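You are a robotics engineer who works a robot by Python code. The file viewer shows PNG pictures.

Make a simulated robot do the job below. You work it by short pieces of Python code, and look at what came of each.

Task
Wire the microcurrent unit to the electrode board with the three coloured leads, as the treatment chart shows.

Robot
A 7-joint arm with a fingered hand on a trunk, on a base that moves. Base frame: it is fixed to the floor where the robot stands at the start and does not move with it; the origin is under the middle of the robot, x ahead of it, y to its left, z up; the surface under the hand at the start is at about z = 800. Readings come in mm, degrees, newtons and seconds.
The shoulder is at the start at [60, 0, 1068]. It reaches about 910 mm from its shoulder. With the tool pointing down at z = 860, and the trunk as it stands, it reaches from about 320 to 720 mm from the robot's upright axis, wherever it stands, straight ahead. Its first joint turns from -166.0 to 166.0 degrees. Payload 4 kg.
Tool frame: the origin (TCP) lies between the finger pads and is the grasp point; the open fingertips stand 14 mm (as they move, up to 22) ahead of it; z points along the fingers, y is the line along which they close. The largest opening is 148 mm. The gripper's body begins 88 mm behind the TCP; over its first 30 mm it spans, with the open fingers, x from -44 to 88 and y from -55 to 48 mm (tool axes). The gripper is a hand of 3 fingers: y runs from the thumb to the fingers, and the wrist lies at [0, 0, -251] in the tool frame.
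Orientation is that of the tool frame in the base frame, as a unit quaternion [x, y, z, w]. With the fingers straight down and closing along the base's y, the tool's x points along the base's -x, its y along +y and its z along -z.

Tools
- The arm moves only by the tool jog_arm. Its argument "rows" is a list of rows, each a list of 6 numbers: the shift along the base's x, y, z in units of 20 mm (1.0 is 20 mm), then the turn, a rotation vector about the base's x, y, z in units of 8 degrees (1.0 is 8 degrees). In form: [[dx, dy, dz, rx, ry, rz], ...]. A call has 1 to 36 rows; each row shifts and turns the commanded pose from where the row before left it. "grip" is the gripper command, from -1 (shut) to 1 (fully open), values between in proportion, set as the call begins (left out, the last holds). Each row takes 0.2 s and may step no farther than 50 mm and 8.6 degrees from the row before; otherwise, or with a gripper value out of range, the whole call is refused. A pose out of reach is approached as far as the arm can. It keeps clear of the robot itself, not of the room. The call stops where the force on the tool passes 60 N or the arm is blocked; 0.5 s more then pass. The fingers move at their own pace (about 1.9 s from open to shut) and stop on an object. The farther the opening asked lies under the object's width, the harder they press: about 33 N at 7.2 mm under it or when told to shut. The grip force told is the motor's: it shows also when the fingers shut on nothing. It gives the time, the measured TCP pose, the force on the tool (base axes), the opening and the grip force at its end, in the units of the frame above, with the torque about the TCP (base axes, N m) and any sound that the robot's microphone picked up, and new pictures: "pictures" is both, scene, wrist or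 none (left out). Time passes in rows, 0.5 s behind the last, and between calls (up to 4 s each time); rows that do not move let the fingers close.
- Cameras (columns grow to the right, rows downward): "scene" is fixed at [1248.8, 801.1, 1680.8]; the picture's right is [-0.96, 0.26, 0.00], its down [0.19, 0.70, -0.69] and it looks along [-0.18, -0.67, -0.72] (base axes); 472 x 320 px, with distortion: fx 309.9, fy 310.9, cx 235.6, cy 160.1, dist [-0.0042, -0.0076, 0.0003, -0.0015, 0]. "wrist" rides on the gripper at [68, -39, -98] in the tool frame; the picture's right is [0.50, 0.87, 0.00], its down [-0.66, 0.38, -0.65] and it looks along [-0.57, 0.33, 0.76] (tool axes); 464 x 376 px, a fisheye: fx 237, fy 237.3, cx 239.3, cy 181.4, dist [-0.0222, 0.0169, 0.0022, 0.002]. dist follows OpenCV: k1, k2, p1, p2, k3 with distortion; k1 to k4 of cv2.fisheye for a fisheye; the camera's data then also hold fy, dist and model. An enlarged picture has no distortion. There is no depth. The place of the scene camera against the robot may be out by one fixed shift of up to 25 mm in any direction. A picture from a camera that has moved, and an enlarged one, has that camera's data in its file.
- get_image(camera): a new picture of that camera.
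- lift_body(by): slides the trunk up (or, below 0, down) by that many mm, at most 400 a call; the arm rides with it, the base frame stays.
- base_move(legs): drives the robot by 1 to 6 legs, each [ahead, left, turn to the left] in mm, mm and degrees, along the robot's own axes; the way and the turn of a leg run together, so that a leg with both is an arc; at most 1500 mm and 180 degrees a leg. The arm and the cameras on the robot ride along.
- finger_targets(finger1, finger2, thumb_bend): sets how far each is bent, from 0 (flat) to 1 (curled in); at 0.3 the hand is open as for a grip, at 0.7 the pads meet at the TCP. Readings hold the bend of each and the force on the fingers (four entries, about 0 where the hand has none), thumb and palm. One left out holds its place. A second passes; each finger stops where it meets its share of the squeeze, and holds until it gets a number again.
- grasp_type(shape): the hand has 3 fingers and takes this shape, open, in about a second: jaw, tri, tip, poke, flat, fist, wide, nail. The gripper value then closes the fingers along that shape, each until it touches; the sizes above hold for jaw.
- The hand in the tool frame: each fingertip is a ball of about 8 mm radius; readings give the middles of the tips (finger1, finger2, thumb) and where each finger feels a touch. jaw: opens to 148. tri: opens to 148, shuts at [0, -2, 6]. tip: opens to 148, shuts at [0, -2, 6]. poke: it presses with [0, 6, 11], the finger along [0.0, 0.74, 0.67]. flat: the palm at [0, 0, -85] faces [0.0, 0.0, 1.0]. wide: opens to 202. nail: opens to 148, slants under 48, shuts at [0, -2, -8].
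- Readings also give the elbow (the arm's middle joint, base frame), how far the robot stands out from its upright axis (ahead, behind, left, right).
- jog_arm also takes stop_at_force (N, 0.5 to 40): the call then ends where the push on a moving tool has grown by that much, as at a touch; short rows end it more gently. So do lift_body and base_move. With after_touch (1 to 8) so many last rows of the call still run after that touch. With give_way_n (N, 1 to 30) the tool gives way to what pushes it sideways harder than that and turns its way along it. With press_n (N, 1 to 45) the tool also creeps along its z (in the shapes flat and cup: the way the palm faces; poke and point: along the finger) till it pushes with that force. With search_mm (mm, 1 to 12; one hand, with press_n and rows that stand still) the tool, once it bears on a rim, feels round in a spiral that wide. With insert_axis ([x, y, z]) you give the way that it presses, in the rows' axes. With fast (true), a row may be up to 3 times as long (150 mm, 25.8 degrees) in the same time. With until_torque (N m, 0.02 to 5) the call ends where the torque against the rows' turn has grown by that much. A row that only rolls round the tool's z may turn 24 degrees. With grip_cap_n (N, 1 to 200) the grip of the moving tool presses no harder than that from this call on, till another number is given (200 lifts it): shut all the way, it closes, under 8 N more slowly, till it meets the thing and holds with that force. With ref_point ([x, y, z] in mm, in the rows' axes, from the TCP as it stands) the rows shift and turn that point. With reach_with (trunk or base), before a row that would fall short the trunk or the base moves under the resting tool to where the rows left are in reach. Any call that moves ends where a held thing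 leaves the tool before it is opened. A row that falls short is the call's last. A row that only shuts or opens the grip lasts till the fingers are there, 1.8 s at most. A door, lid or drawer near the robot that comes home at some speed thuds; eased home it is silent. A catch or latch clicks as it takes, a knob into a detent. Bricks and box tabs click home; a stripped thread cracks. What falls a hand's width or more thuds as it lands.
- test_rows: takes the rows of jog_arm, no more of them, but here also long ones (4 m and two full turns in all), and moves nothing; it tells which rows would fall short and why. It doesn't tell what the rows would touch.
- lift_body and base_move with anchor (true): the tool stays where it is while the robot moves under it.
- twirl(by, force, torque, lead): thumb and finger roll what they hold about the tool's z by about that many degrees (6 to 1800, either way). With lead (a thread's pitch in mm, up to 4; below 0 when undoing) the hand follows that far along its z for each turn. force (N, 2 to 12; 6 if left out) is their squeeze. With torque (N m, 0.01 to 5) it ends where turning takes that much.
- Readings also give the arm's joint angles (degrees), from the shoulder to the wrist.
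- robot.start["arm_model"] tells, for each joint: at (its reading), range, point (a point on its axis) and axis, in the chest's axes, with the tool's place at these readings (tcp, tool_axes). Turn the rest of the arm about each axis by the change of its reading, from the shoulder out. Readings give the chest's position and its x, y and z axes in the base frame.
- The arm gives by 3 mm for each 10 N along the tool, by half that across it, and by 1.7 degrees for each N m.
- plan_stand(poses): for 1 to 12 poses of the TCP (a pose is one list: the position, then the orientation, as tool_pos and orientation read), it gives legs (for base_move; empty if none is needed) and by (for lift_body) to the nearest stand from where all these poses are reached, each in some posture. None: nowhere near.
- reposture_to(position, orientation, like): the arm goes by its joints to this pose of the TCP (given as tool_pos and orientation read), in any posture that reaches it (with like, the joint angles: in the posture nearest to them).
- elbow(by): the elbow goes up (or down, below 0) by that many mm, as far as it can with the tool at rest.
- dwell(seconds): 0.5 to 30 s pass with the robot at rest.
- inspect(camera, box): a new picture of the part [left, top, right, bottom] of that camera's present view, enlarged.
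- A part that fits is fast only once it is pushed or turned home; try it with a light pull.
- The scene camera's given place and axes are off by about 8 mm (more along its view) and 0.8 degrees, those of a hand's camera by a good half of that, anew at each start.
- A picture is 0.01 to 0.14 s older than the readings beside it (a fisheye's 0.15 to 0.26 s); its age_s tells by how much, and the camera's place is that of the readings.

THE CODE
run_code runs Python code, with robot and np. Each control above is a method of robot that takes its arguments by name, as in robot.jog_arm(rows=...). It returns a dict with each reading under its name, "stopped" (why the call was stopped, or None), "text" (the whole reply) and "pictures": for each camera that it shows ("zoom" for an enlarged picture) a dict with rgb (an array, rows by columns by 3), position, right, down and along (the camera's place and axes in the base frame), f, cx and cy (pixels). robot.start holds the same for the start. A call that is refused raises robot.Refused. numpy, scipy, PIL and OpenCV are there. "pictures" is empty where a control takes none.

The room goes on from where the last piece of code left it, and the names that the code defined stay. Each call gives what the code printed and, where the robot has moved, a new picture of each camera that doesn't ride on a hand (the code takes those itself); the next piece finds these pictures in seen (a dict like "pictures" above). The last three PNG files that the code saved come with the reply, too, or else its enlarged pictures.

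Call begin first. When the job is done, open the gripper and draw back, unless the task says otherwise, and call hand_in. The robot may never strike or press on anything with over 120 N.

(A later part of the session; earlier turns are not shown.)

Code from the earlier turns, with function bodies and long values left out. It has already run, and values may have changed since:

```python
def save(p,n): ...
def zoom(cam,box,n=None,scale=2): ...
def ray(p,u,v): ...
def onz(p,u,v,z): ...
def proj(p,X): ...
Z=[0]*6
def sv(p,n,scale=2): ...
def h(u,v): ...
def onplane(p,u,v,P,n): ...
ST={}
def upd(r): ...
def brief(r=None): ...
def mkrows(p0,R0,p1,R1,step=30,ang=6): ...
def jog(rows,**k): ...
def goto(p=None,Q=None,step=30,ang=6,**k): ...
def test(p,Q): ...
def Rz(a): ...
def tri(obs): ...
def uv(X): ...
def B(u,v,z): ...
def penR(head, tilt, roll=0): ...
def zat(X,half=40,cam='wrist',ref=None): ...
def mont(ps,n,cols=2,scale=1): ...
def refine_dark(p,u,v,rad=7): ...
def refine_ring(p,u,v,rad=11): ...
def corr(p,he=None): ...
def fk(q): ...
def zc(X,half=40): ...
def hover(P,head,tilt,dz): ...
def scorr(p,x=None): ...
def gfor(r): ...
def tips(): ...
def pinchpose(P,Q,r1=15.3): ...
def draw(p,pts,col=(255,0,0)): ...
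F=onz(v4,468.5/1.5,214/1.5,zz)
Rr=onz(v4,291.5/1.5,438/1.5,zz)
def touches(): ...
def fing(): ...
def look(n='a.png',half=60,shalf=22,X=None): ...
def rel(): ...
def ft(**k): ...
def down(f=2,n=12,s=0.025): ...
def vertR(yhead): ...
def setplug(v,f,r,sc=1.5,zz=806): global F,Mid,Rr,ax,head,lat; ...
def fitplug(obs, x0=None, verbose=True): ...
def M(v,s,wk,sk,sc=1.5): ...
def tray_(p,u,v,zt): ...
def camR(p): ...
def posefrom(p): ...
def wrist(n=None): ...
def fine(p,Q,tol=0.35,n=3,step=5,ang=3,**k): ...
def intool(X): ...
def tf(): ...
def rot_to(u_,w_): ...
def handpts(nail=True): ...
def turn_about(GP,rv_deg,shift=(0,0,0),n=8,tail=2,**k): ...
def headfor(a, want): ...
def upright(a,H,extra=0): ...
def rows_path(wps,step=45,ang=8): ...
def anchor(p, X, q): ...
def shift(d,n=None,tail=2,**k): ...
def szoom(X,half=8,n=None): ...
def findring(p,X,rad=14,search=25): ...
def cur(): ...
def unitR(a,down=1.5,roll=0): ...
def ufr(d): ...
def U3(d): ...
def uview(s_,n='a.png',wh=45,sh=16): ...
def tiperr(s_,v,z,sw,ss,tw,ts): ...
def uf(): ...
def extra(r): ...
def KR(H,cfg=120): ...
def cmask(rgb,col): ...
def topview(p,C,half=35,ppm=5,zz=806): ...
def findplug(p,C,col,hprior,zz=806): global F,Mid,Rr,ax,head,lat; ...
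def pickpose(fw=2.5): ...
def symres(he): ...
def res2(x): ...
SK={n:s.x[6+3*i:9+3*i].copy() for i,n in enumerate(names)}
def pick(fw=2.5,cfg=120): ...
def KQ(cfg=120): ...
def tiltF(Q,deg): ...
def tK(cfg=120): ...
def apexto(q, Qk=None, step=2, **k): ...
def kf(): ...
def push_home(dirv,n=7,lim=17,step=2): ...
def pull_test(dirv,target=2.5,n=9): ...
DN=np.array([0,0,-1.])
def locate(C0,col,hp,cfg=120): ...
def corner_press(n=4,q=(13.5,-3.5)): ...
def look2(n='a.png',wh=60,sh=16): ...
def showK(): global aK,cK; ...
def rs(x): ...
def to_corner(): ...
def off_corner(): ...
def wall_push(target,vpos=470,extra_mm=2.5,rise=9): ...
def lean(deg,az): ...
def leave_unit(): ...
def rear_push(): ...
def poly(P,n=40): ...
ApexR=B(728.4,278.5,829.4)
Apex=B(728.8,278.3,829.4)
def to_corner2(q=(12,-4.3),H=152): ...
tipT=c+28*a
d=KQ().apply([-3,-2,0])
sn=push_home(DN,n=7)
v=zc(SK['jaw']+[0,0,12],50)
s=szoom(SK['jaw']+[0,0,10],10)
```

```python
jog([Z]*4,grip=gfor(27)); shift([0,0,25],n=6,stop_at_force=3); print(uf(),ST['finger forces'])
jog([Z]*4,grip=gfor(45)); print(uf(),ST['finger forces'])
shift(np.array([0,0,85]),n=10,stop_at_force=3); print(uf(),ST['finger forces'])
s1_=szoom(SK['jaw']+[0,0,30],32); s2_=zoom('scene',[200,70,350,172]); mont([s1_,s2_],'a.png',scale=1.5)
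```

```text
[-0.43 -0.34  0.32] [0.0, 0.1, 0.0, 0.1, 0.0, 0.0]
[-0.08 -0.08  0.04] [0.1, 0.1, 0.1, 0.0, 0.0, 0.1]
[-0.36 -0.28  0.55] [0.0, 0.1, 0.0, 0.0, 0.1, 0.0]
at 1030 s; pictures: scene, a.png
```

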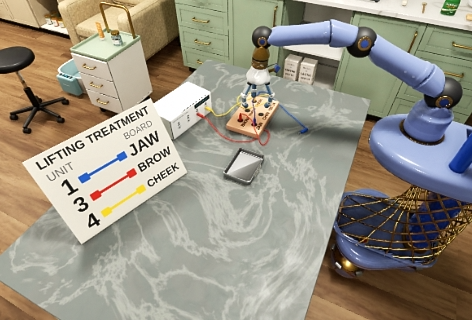

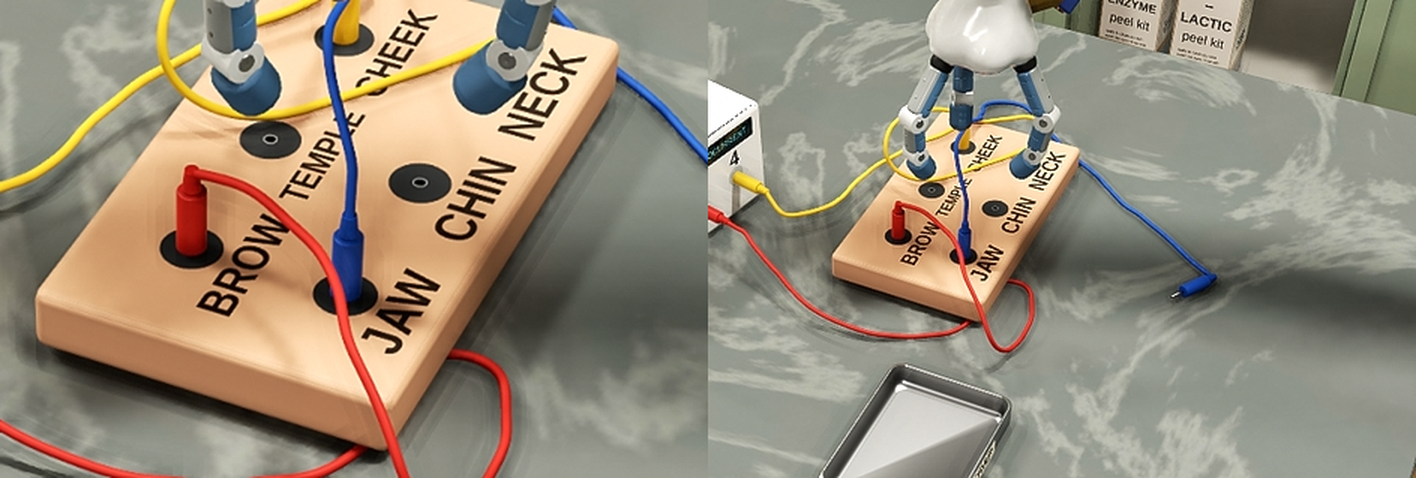

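```python
shift([0,0,30],n=4,stop_at_force=3)
goto(B(680,400,975),KR(60),step=10,ang=5,stop_at_force=3); jog([Z,Z]); print(uf())
C0=onz(s2_,(1196-708)/1.5,287/1.5,806) ; print(C0,uv(C0))
v=wrist(); s=szoom(B(730,350,830),42); mont([v,s],'a.png',scale=1.5)
```

```text
[ 0.13  0.1  -0.28]
[700.13 -98.55 806.  ] [595.06 381.84 806.  ]
at 1038 s; pictures: scene, a.png
```

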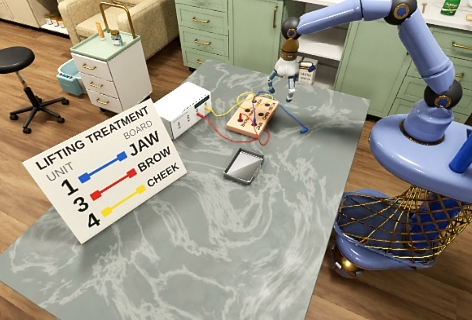

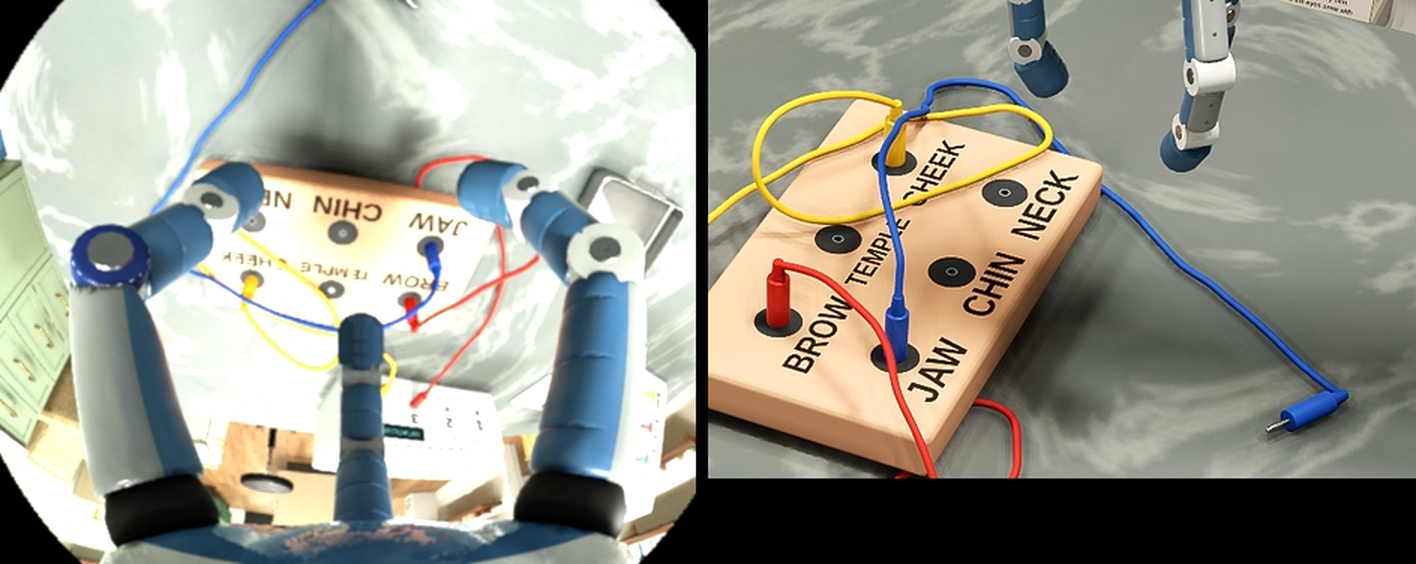

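```python
P1=onz(s,(1288-708)/1.5,420/1.5,806); P2=onz(s,(1333-708)/1.5,400/1.5,806); C0=(P1+P2)/2; hp=np.degrees(np.arctan2(*(P1-P2)[1::-1])); print(C0,uv(C0),hp)
goto(C0+[0,0,120],KR(hp),step=12,ang=5); jog([Z]*4,grip=gfor(24))
v,im=locate(C0,'blue',hp)
mont([im,draw(v,[F,Rr])],'a.png',scale=1.5); print(ST['joint angles'])
```

```text
[698.81 -64.85 806.  ] [572.08 406.52 806.  ] 15.382193982341814
plug mid [696.33 -69.57 806.  ] [573.28 401.33 806.  ] head 17.2 extent 30.8 12.8 ext 0.3
[-8.6, 36.4, 4.0, 111.2, -4.3, 32.5, -12.4]
at 1047 s; pictures: scene, a.png
```

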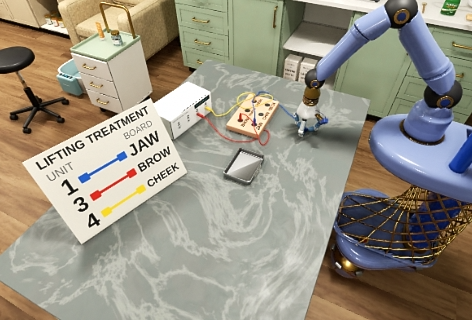

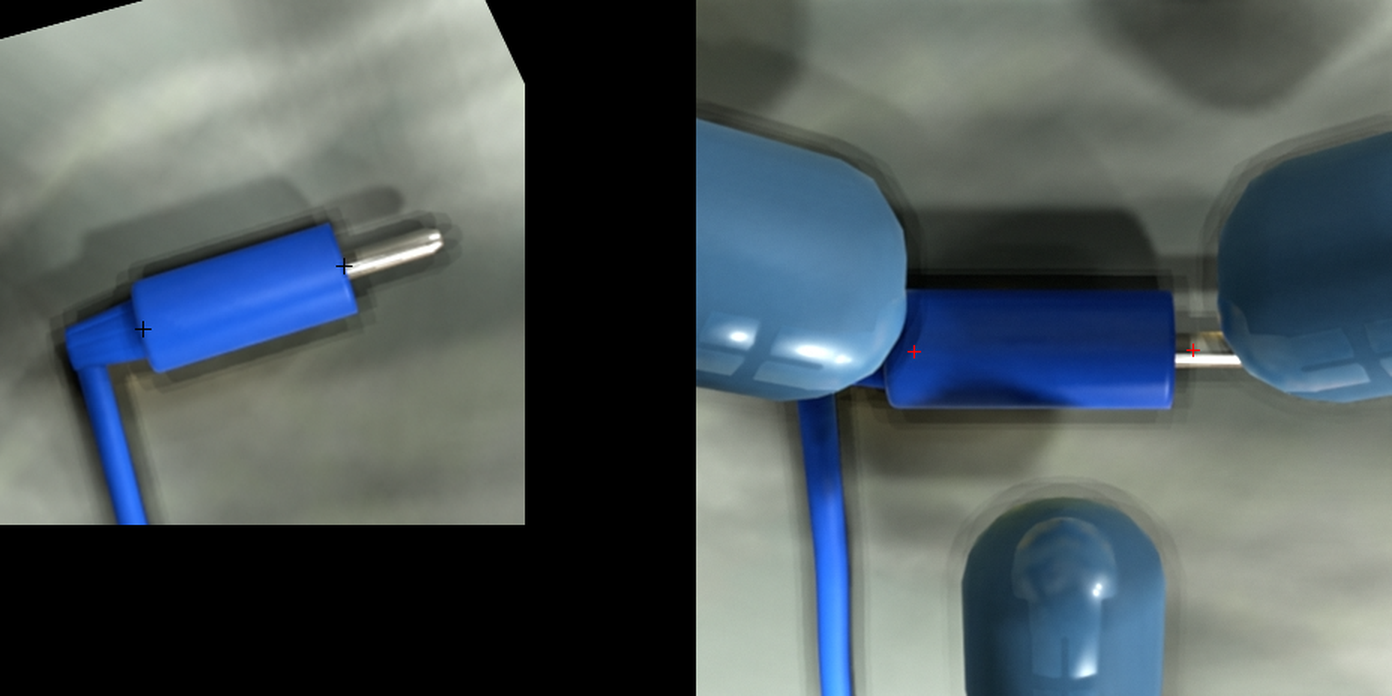

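```python
setplug(v,(1172-696,350),(891-696,351))
pick(3.0)
v=zc(cur()[0],55); sv(v,'a.png',1.5); print(tK(),ST['finger forces'])
```

```text
plug [707.79 -66.05 806.  ] [680.85 -74.45 806.  ] head 17.312672159212017 len 28.212940447668704
tip [[28.9, 14.3, 1.4], [16.4, -10.1, 1.5], [4.5, 13.0, 1.1]]
touch [[27.0, 9.0, 0.6], [17.2, -6.5, -2.2], [6.0, 7.3, 0.1]]
[3.4, 6.5, 0.0, 0.0, 1.8, 0.0] [696.2, -63.9, 798.2]
bend [0.72, 0.71, 0.59] ff [2.7, 3.3, 0.1, 0.1, 1.1, 0.0] tips [[13.3, 6.3, -9.2], [-14.1, 7.6, -9.2], [0.2, -15.1, -8.9]] touch [[7.6, 7.3, -8.3], [-8.8, 4.6, -8.3], [-6.0, -11.5, -8.2]] gf 3.8
[[-10.1, 2.9, -8.3], [0.4, -9.9, -8.3], [13.0, 0.6, -8.2]] [2.7, 3.3, 0.1, 0.1, 1.1, 0.0]
at 1054 s; pictures: scene, a.png
```

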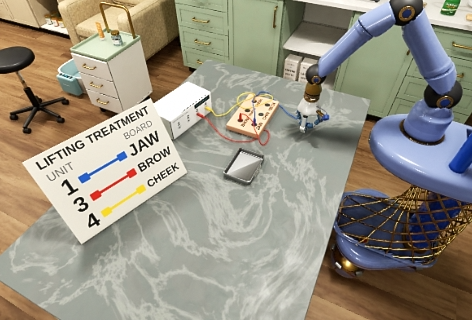

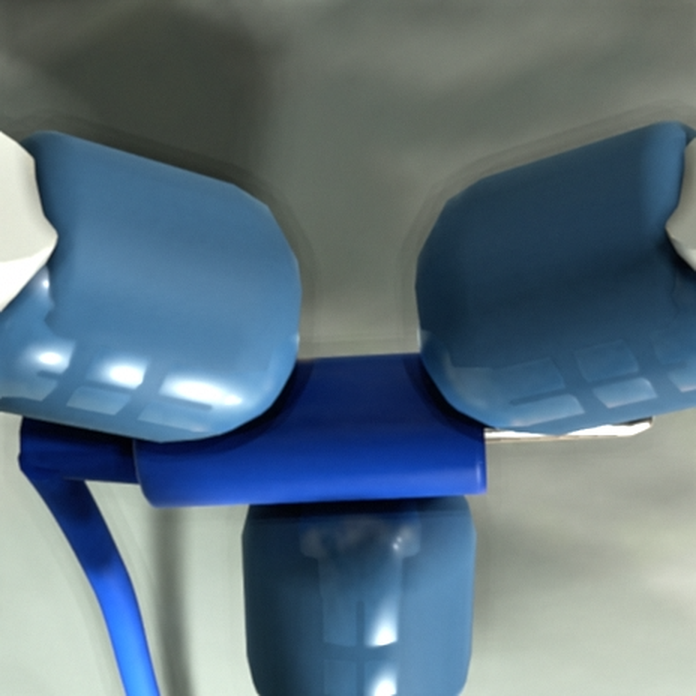

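```python
to_corner2((13.5,-4.0))
v,s=look2(wh=75,sh=24); print(proj(v,Apex)*1.5,KQ().inv().apply(Apex-cur()[0]))
```

```text
[2.5, 3.5, 0.0, 0.1, 1.4, 0.1] [[-8.6, 1.7, -7.2], [1.0, -11.8, -6.3], [11.5, 0.9, -6.8]] [23.3, 56.9, 33.4, 72.9, -32.4, 59.6, -147.9]
[263.06 341.21] [11.57 -3.74  7.58]
at 1065 s; pictures: scene, a.png
```

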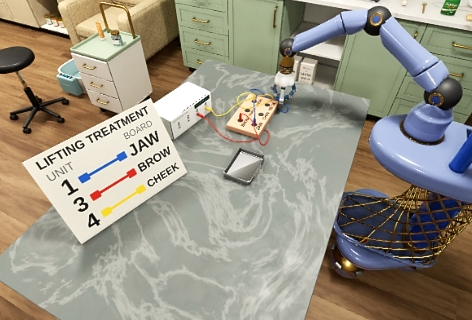

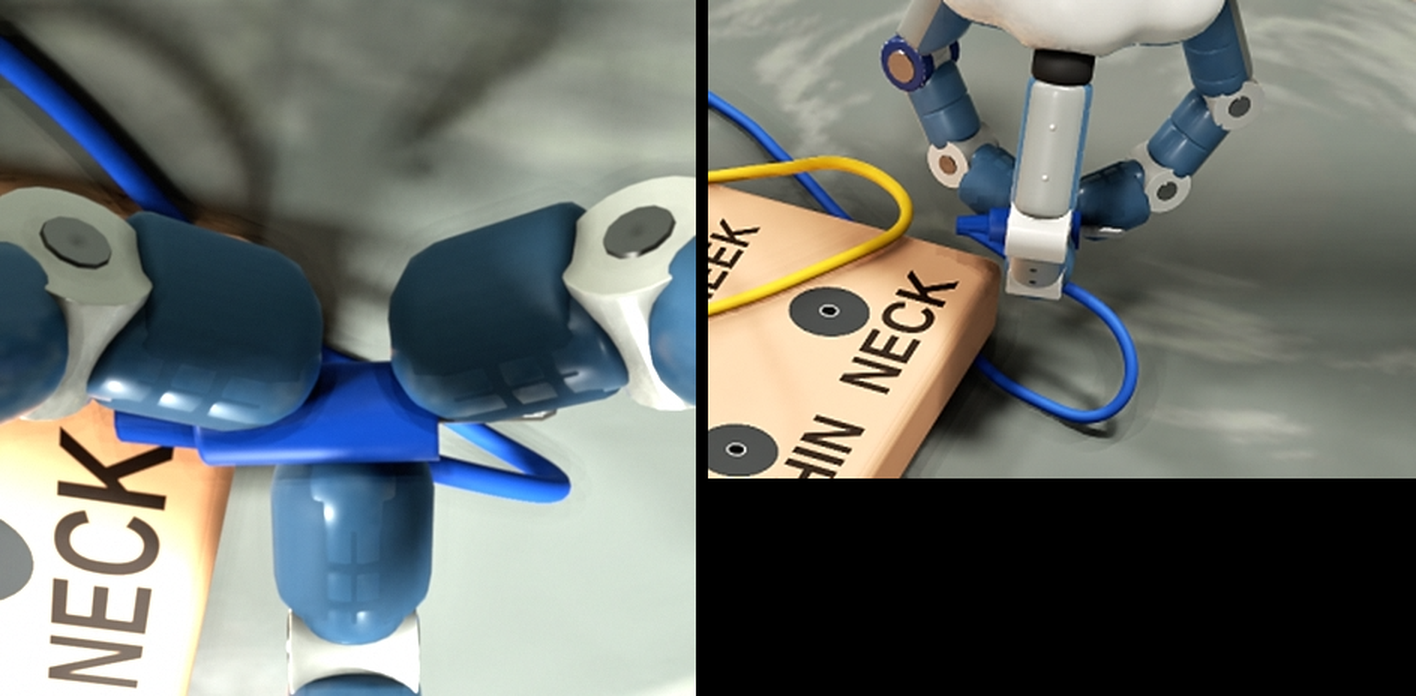

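```python
sc=robot.get_image(camera='scene')['pictures']['scene']
for q in [(213,61),(290,79),(370,100)]: print(uv(onz(sc,*q,799.4)))
shift([0,0,25],n=4)
goto(B(740,150,865),KR(120),step=8,ang=5,stop_at_force=3); jog([Z]); print(uf(),tK())
s=szoom(B(740,220,830),42,'a.png')
```

```text
[1239.14    9.65  799.4 ]
[783.41   1.04 799.4 ]
[372.03  12.1  799.4 ]
STOPPED: stopped in row 16: the held thing left the tool; the commanded pose is now the measured one
goto err [ 4.42  7.11 -0.86] 2.5
[ 0.39 -0.23  0.04] [None, None, None]
at 1072 s; pictures: scene, a.png
```

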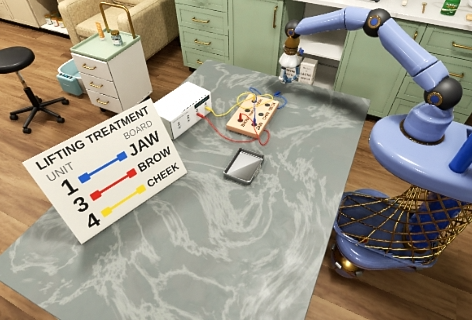

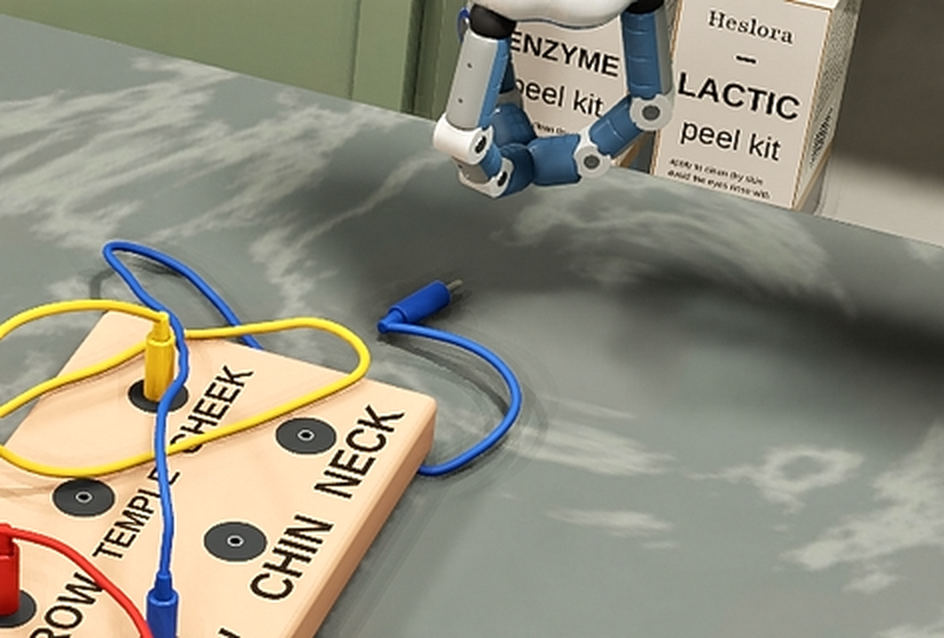

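```python
jog([Z]*3,grip=gfor(45))
goto(B(690,230,900),KR(20),step=10,ang=5,stop_at_force=3); jog([Z,Z])
v=zc(B(760,270,805),110); s=szoom(B(740,290,810),16); mont([draw(v,[ApexR,B(768.1,328.2,829.3)]),draw(s,[ApexR,B(768.1,328.2,829.3)])],'a.png',scale=1.5); print(uv(v['position']))
```

```text
[624.26 266.9  992.74]
at 1079 s; pictures: scene, a.png
```

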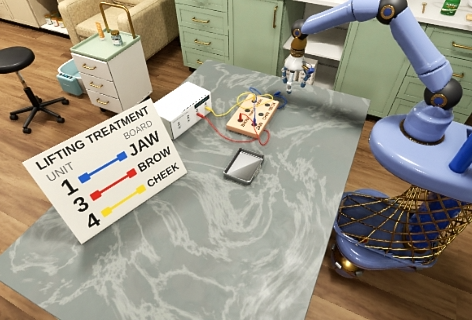

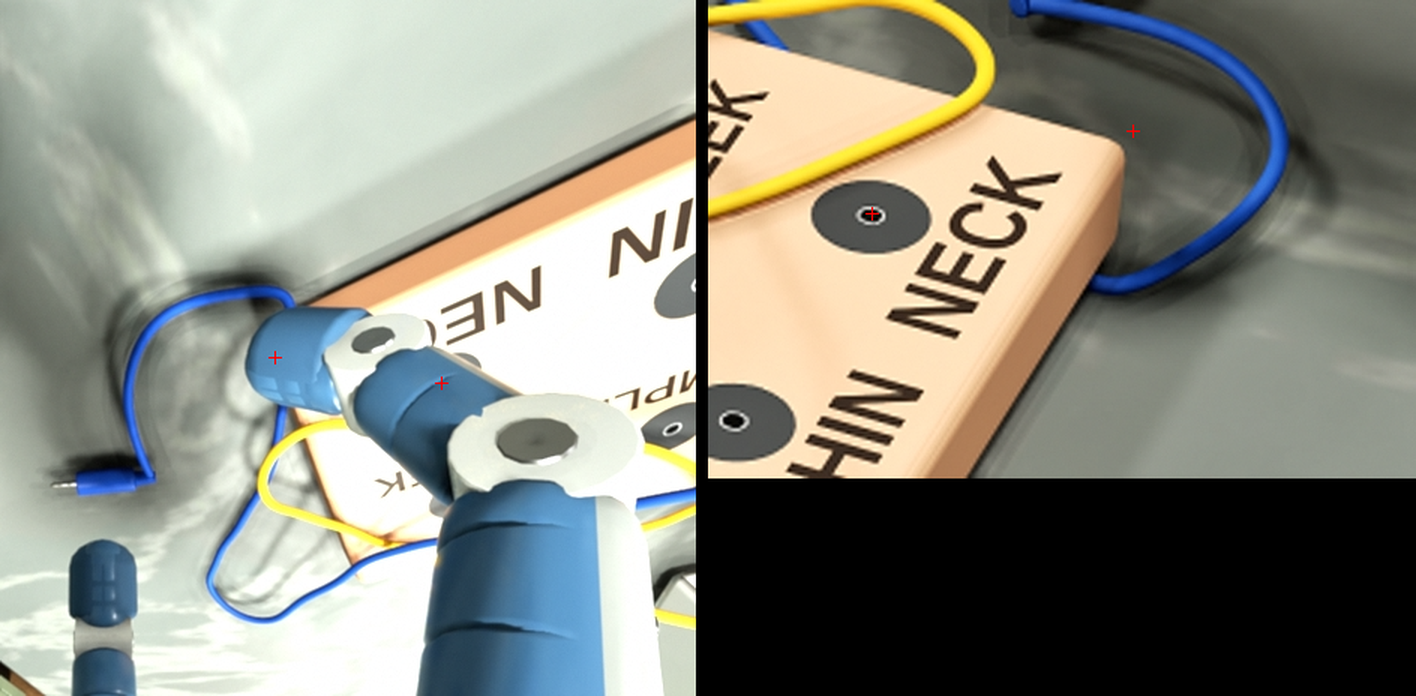

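```python
P1=onz(v,78/1.5,484/1.5,806); P2=onz(v,135/1.5,480/1.5,806); C0=(P1+P2)/2; hp=np.degrees(np.arctan2(*(P1-P2)[1::-1])); print(C0,uv(C0),hp)
goto(C0+[0,0,110],KR(-60),step=12,ang=6); goto(None,KR(hp),ang=6); jog([Z]*4,grip=gfor(24)); print(ST['joint angles'])
l=np.array([-np.sin(np.radians(hp)),np.cos(np.radians(hp)),0]); print(uv(C0-25*l))
v,im=locate(C0,'blue',hp)
mont([im,draw(v,[F,Rr])],'a.png',scale=1.5); print(ST['joint angles'])
```

```text
[ 706.04 -357.08  806.  ] [768.13 189.69 806.  ] -155.01497205118844
[3.0, 61.7, -24.1, 42.7, 21.4, 78.4, 125.1]
[745.34 199.99 806.  ]
plug mid [ 706.21 -358.33  806.  ] [769.06 188.86 806.  ] head -152.1 extent 31.7 12.7 ext 0.1
[4.7, 71.3, -21.9, 41.5, 22.6, 70.3, 121.6]
at 1092 s; pictures: scene, a.png
```

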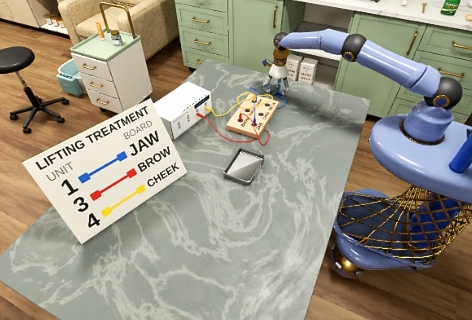

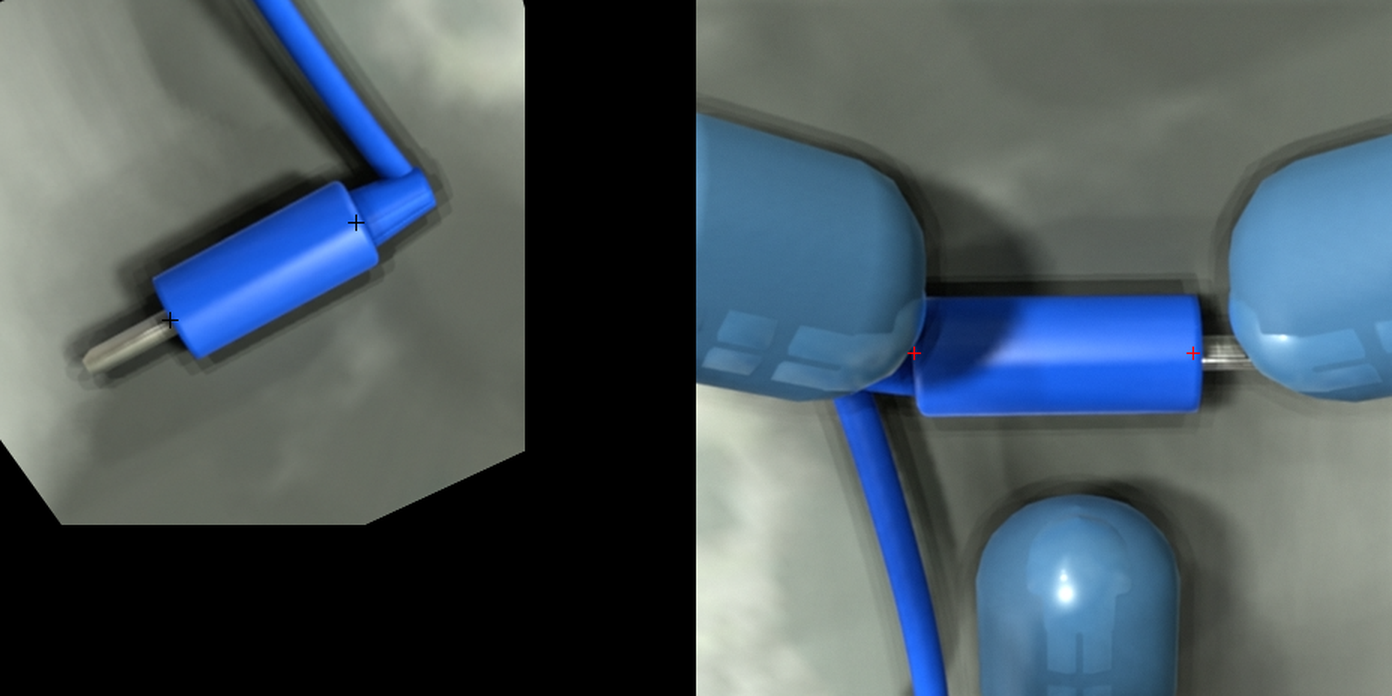

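```python
setplug(v,(1199-696,354),(919-696,356))
pick(2.3)
shift([0,0,812-cur()[0][2]],n=4); jog([Z]*3,grip=-1,grip_cap_n=8); print(ST['finger forces'],tK())
goto(B(705,190,812),None,step=6,stop_at_force=2); print(uf(),tK())
for i in range(4):
    shift(U3([-0.37*12,-0.93*12,0]),n=6,stop_at_force=3); print(uv(cur()[0]),uf(),ST['finger forces'])
    if ST['stopped'] or np.linalg.norm(uf())>2.5: break
v=zc(cur()[0],60); s=szoom(B(740,230,810),36); mont([v,s],'a.png',scale=1.5)
```

```text
plug [ 693.17 -364.92  806.  ] [ 717.96 -351.57  806.  ] head -151.6993693213196 len 28.156991433517202
tip [[29.3, 11.4, 1.5], [17.3, -11.5, 1.0], [4.7, 12.0, 1.4]]
touch [[26.1, 8.2, -0.8], [16.0, -7.0, -2.0], [5.4, 5.7, 0.2]]
[4.3, 7.2, 0.0, 0.0, 1.5, 0.0] [706.0, -363.6, 797.7]
bend [0.72, 0.71, 0.59] ff [3.0, 3.9, 0.1, 0.0, 0.9, 0.0] tips [[13.4, 7.4, -8.3], [-14.4, 7.1, -7.7], [0.3, -15.5, -8.8]] touch [[5.8, 5.9, -8.0], [-8.8, 4.8, -6.7], [-5.9, -11.9, -6.6]] gf 3.6
[4.4, 5.5, 0.0, 0.0, 1.7, 0.0] [[-8.6, 3.1, -8.6], [0.9, -10.1, -7.8], [12.1, 1.1, -6.8]]
[ 0.7   0.09 -0.3 ] [[-8.6, 2.3, -7.6], [0.7, -9.2, -7.9], [11.4, 0.9, -7.6]]
[698.46 179.06 812.3 ] [ 0.06  0.03 -0.21] [5.1, 6.5, 0.0, 0.0, 2.0, 0.0]
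[691.21 169.85 812.12] [ 0.26  0.16 -0.13] [5.0, 6.5, 0.0, 0.1, 2.0, 0.0]
[684.93 161.14 811.83] [0.01 0.07 0.28] [5.1, 6.5, 0.0, 0.1, 1.8, 0.0]
[677.81 149.57 812.26] [ 0.05  0.18 -0.2 ] [4.9, 6.0, 0.0, 0.0, 1.4, 0.0]
at 1113 s; pictures: scene, a.png
```

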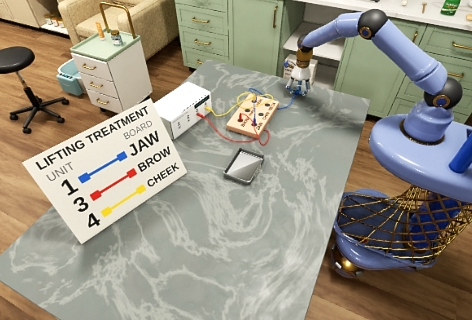

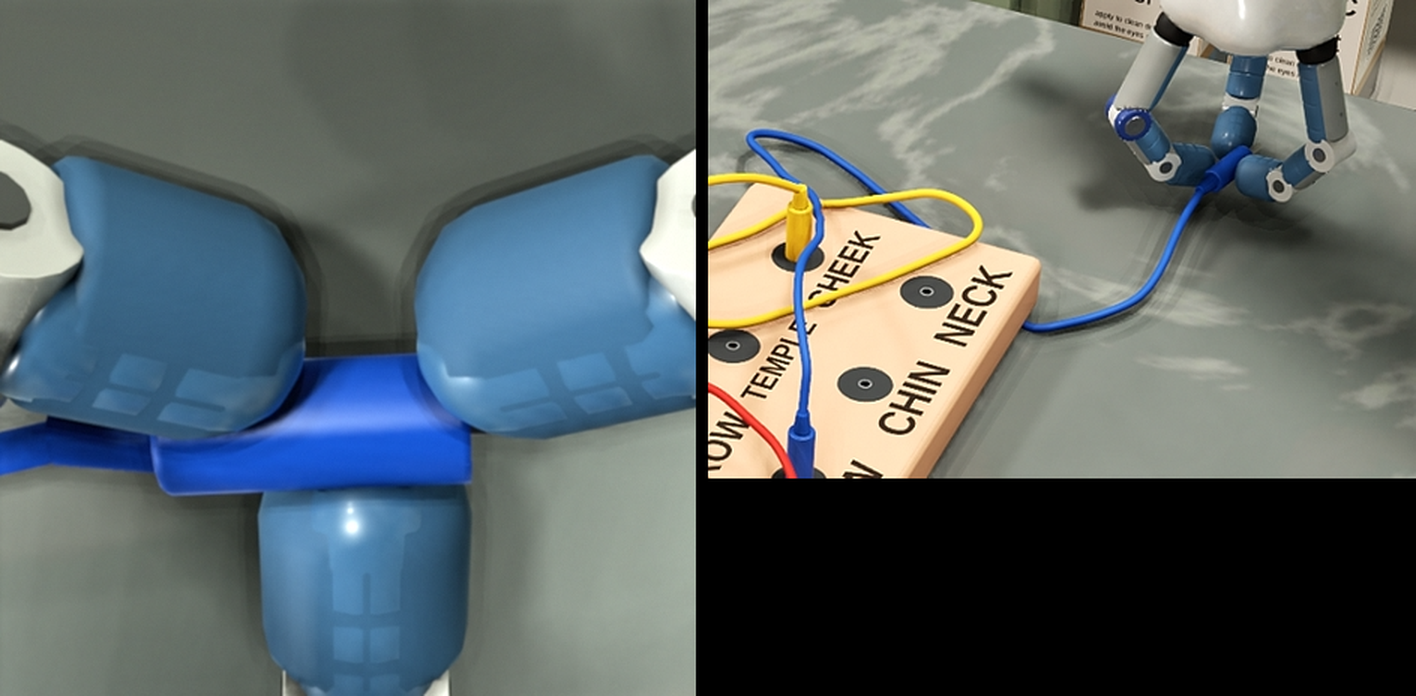

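```python
shift([0,0,-5],n=2)
for i in range(6):
    shift(U3([-0.5*12,-0.87*12,0]),n=6,stop_at_force=3); print(uv(cur()[0]),uf(),ST['finger forces'])
    if ST['stopped'] or np.linalg.norm(uf())>2.5: break
v=zc(cur()[0],60); s=szoom(B(720,200,810),42); mont([v,s],'a.png',scale=1.5)
```

```text
[669.94 142.18 807.04] [ 0.29 -0.1  -0.11] [5.2, 6.4, 0.0, 0.0, 1.7, 0.0]
[661.27 132.94 808.22] [-0.09  0.08 -0.09] [5.0, 6.3, 0.0, 0.0, 2.0, 0.0]
[654.95 122.68 806.93] [-0.04 -0.05 -0.08] [4.9, 6.4, 0.0, 0.0, 1.9, 0.0]
[645.89 113.58 807.13] [-0.12  0.07  0.35] [4.8, 6.4, 0.0, 0.0, 1.9, 0.0]
[637.97 105.03 806.95] [-0.06 -0.    0.1 ] [5.0, 6.4, 0.0, 0.0, 2.0, 0.1]
[630.86  95.79 807.42] [ 0.02  0.22 -0.26] [4.8, 6.2, 0.0, 0.0, 2.0, 0.0]
at 1125 s; pictures: scene, a.png
```

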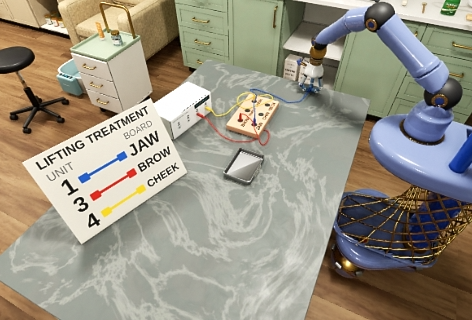

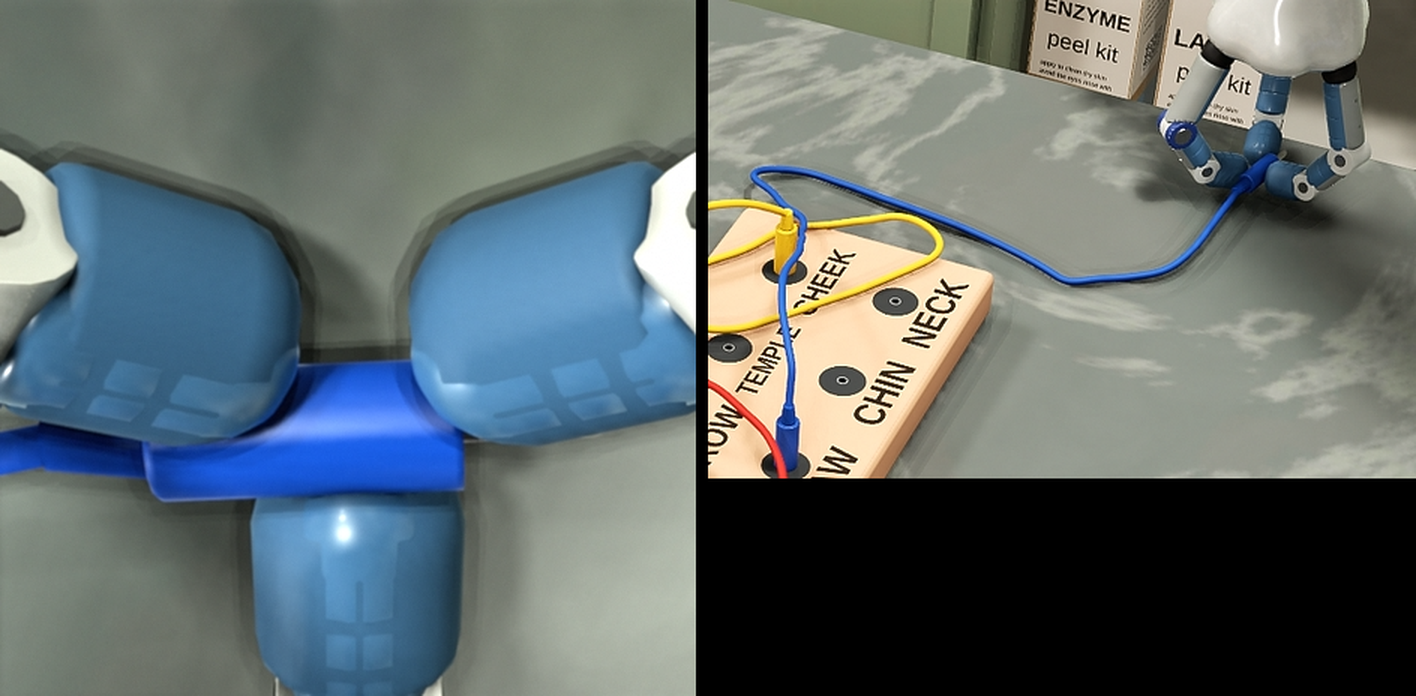

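```python
goto(B(610,160,826),KR(-60),step=8,ang=5); print(ST['finger forces'])
goto(B(610,230,826),KR(45),step=8,ang=5); print(ST['finger forces'])
goto(B(630,310,826),KR(140),step=8,ang=5); jog([Z]); print(ST['finger forces'],ST['joint angles'])
v=zc(cur()[0],60); s=szoom(B(700,270,810),42); mont([v,s],'a.png',scale=1.5)
```

```text
[4.7, 6.2, 0.0, 0.0, 2.1, 0.0]
[4.6, 6.1, 0.1, 0.0, 2.0, 0.0]
[4.0, 5.1, 0.0, 0.0, 2.3, 0.0] [33.3, 50.9, 46.1, 99.0, -46.1, 51.2, -117.2]
at 1138 s; pictures: scene, a.png
```

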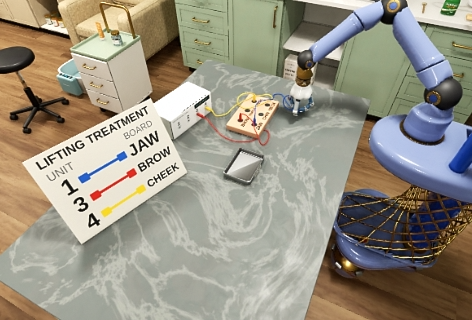

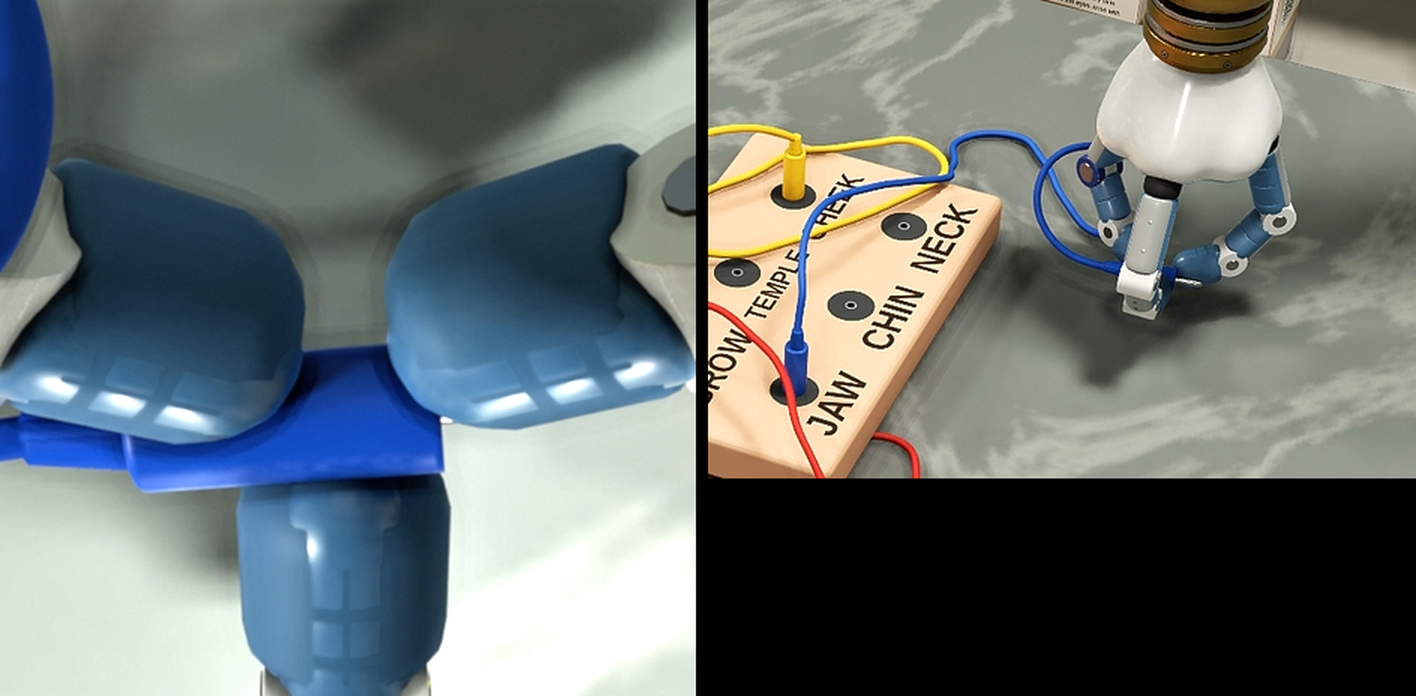

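```python
shift([0,0,803-cur()[0][2]],n=8,stop_at_force=2); down(1.5,10,0.025); print(cur()[0],uf())
jog([Z]*5,grip=gfor(24)); print(ST['finger forces'])
shift([0,0,14],n=4)
v=zc(cur()[0]+[0,0,-8],75); s=szoom(B(670,290,820),30); mont([v,s],'a.png',scale=1.5)
```

```text
[ 679.85 -176.54  799.49] [-0.36  0.52  1.8 ]
[0.0, 1.7, 0.0, 0.0, 0.7, 0.0]
at 1146 s; pictures: scene, a.png
```

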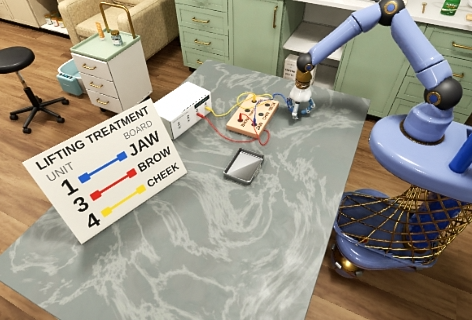

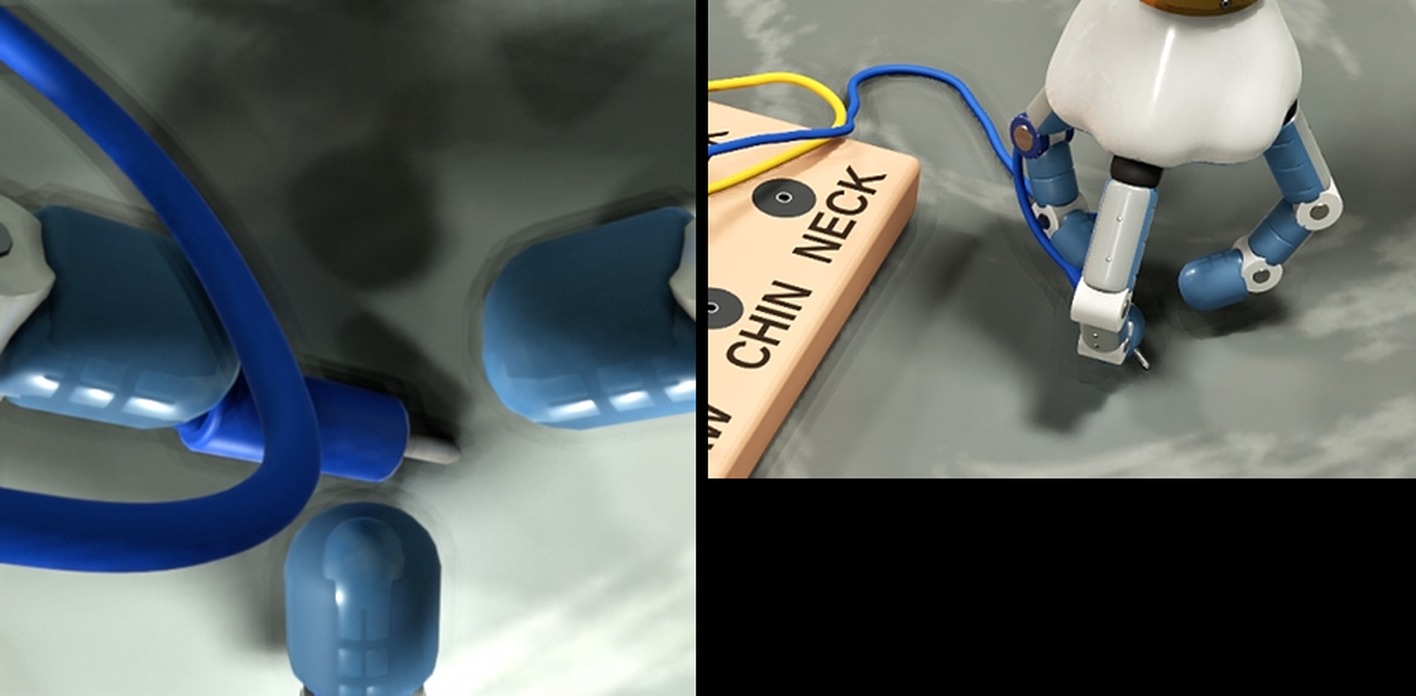

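```python
shift([0,0,-3],n=2)
for r_ in (34,44):
    shift([0,0,6],n=2,tail=3,grip=gfor(r_),stop_at_force=3); print(ST['finger forces'],uf(),np.round(cur()[0],1),[round(cur()[0][2]-f[2]-8-799.4,1) for f in ST['fingertips']])
shift([0,0,8],n=2,tail=3,grip=gfor(62),stop_at_force=3); print(ST['finger forces'],uf())
v=zc(cur()[0]+[0,0,-20],150); s=szoom(B(670,290,820),30); mont([v,s],'a.png',scale=1.5)
```

```text
[0.0, 0.0, 0.0, 0.0, 0.1, 0.0] [-0.04  0.02 -0.23] [ 680.2 -176.2  815.9] [np.float64(15.3), np.float64(14.3), np.float64(14.3)]
[0.0, 0.1, 0.0, 0.0, 0.0, 0.0] [0.03 0.03 0.26] [ 679.2 -175.7  822.4] [np.float64(9.3), np.float64(9.7), np.float64(10.4)]
[0.1, 0.0, 0.0, 0.0, 0.0, 0.0] [0.02 0.14 0.12]
at 1152 s; pictures: scene, a.png
```

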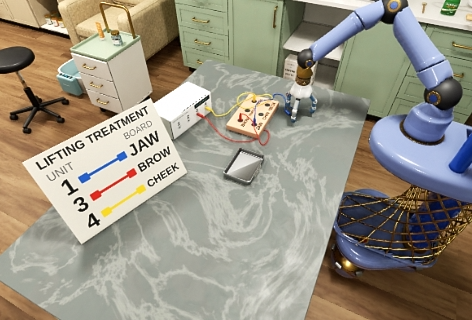

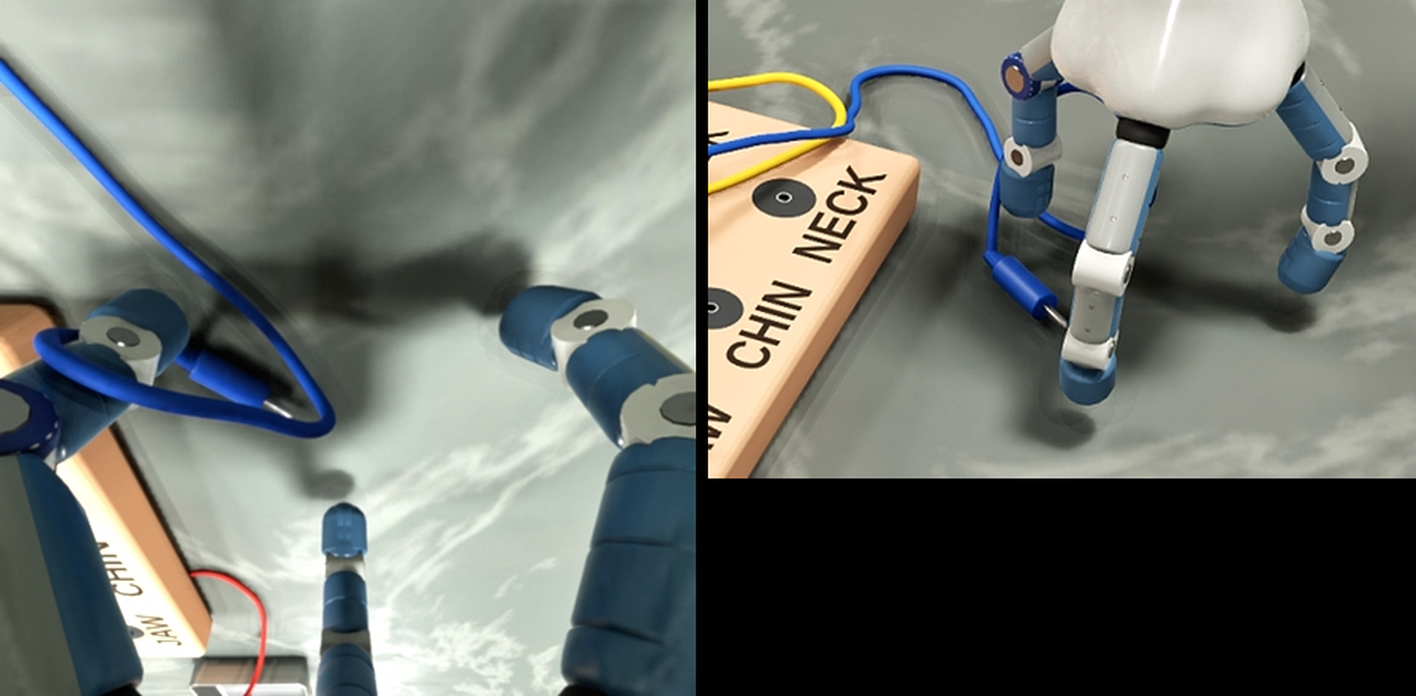

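```python
shift([0,0,90],n=18,stop_at_force=2); jog([Z]*4); print(ST['finger forces'],uf())
v=zc(B(660,290,805),130); s=szoom(B(690,300,830),36); mont([v,s],'a.png',scale=1.5)
```

```text
[0.0, 0.1, 0.0, 0.1, 0.0, 0.0] [-0.16 -0.03  0.17]
at 1158 s; pictures: scene, a.png
```

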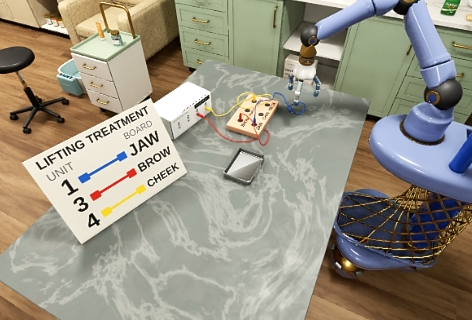

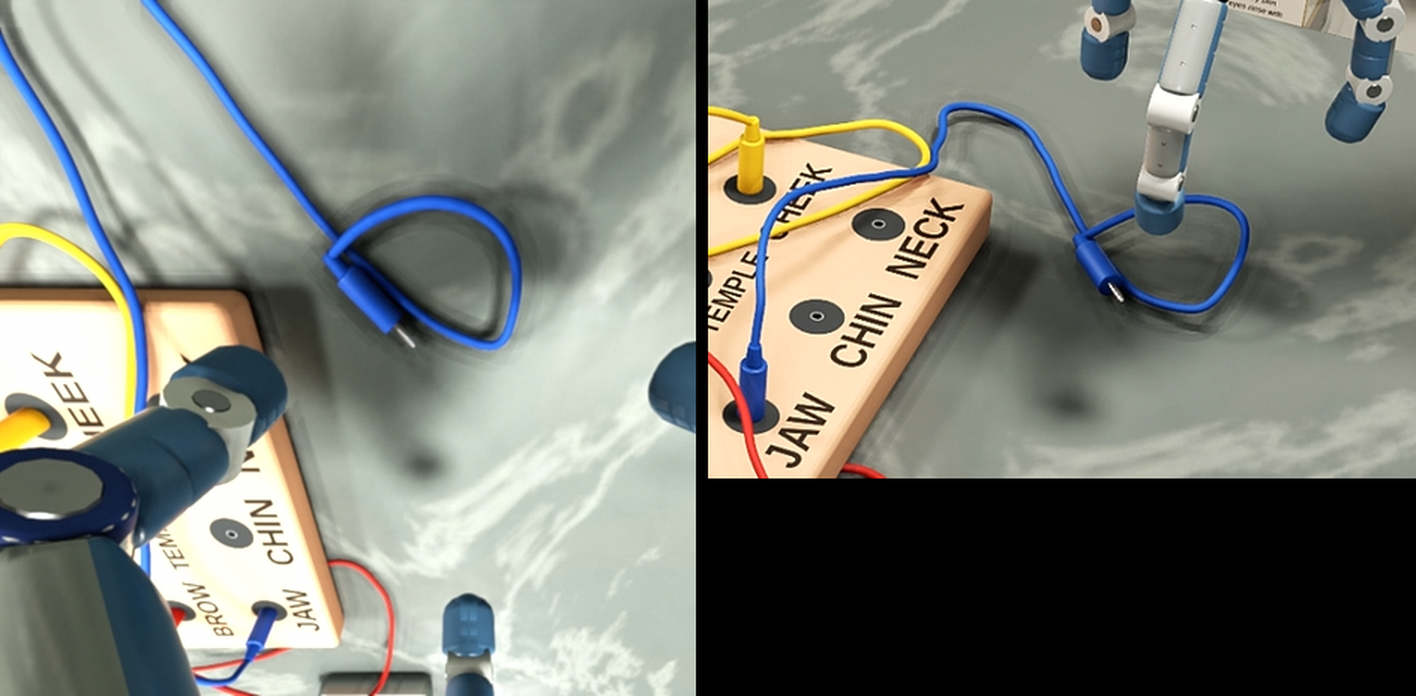

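```python
for q in [(1122,298),(1085,245),(1062,195),(1045,158),(1022,124),(990,110),(960,105),(943,122),(1190,308),(1243,245)]: print(q,uv(onz(s,(q[0]-708)/1.5,q[1]/1.5,802)))
goto(B(720,220,930),KR(100),step=10,ang=6); jog([Z])
v=zc(B(730,230,805),130); s=szoom(B(730,230,820),30); 
pts=[B(740,235,800),B(680,120,800)]
mont([draw(v,pts),draw(s,pts)],'a.png',scale=1.5); print(ST['fingertips'])
```

```text
(1122, 298) [656.04 300.69 802.  ]
(1085, 245) [684.49 268.81 802.  ]
(1062, 195) [707.17 235.17 802.  ]
(1045, 158) [724.52 209.42 802.  ]
(1022, 124) [744.25 186.59 802.  ]
(990, 110) [762.77 181.6  802.  ]
(960, 105) [777.91 183.59 802.  ]
(943, 122) [780.58 200.98 802.  ]
(1190, 308) [625.13 295.02 802.  ]
(1243, 245) [616.43 238.22 802.  ]
[[54.9, 31.6, 5.7], [-52.9, 30.7, 6.9], [-0.3, -61.5, 5.9]]
at 1161 s; pictures: scene, a.png
```

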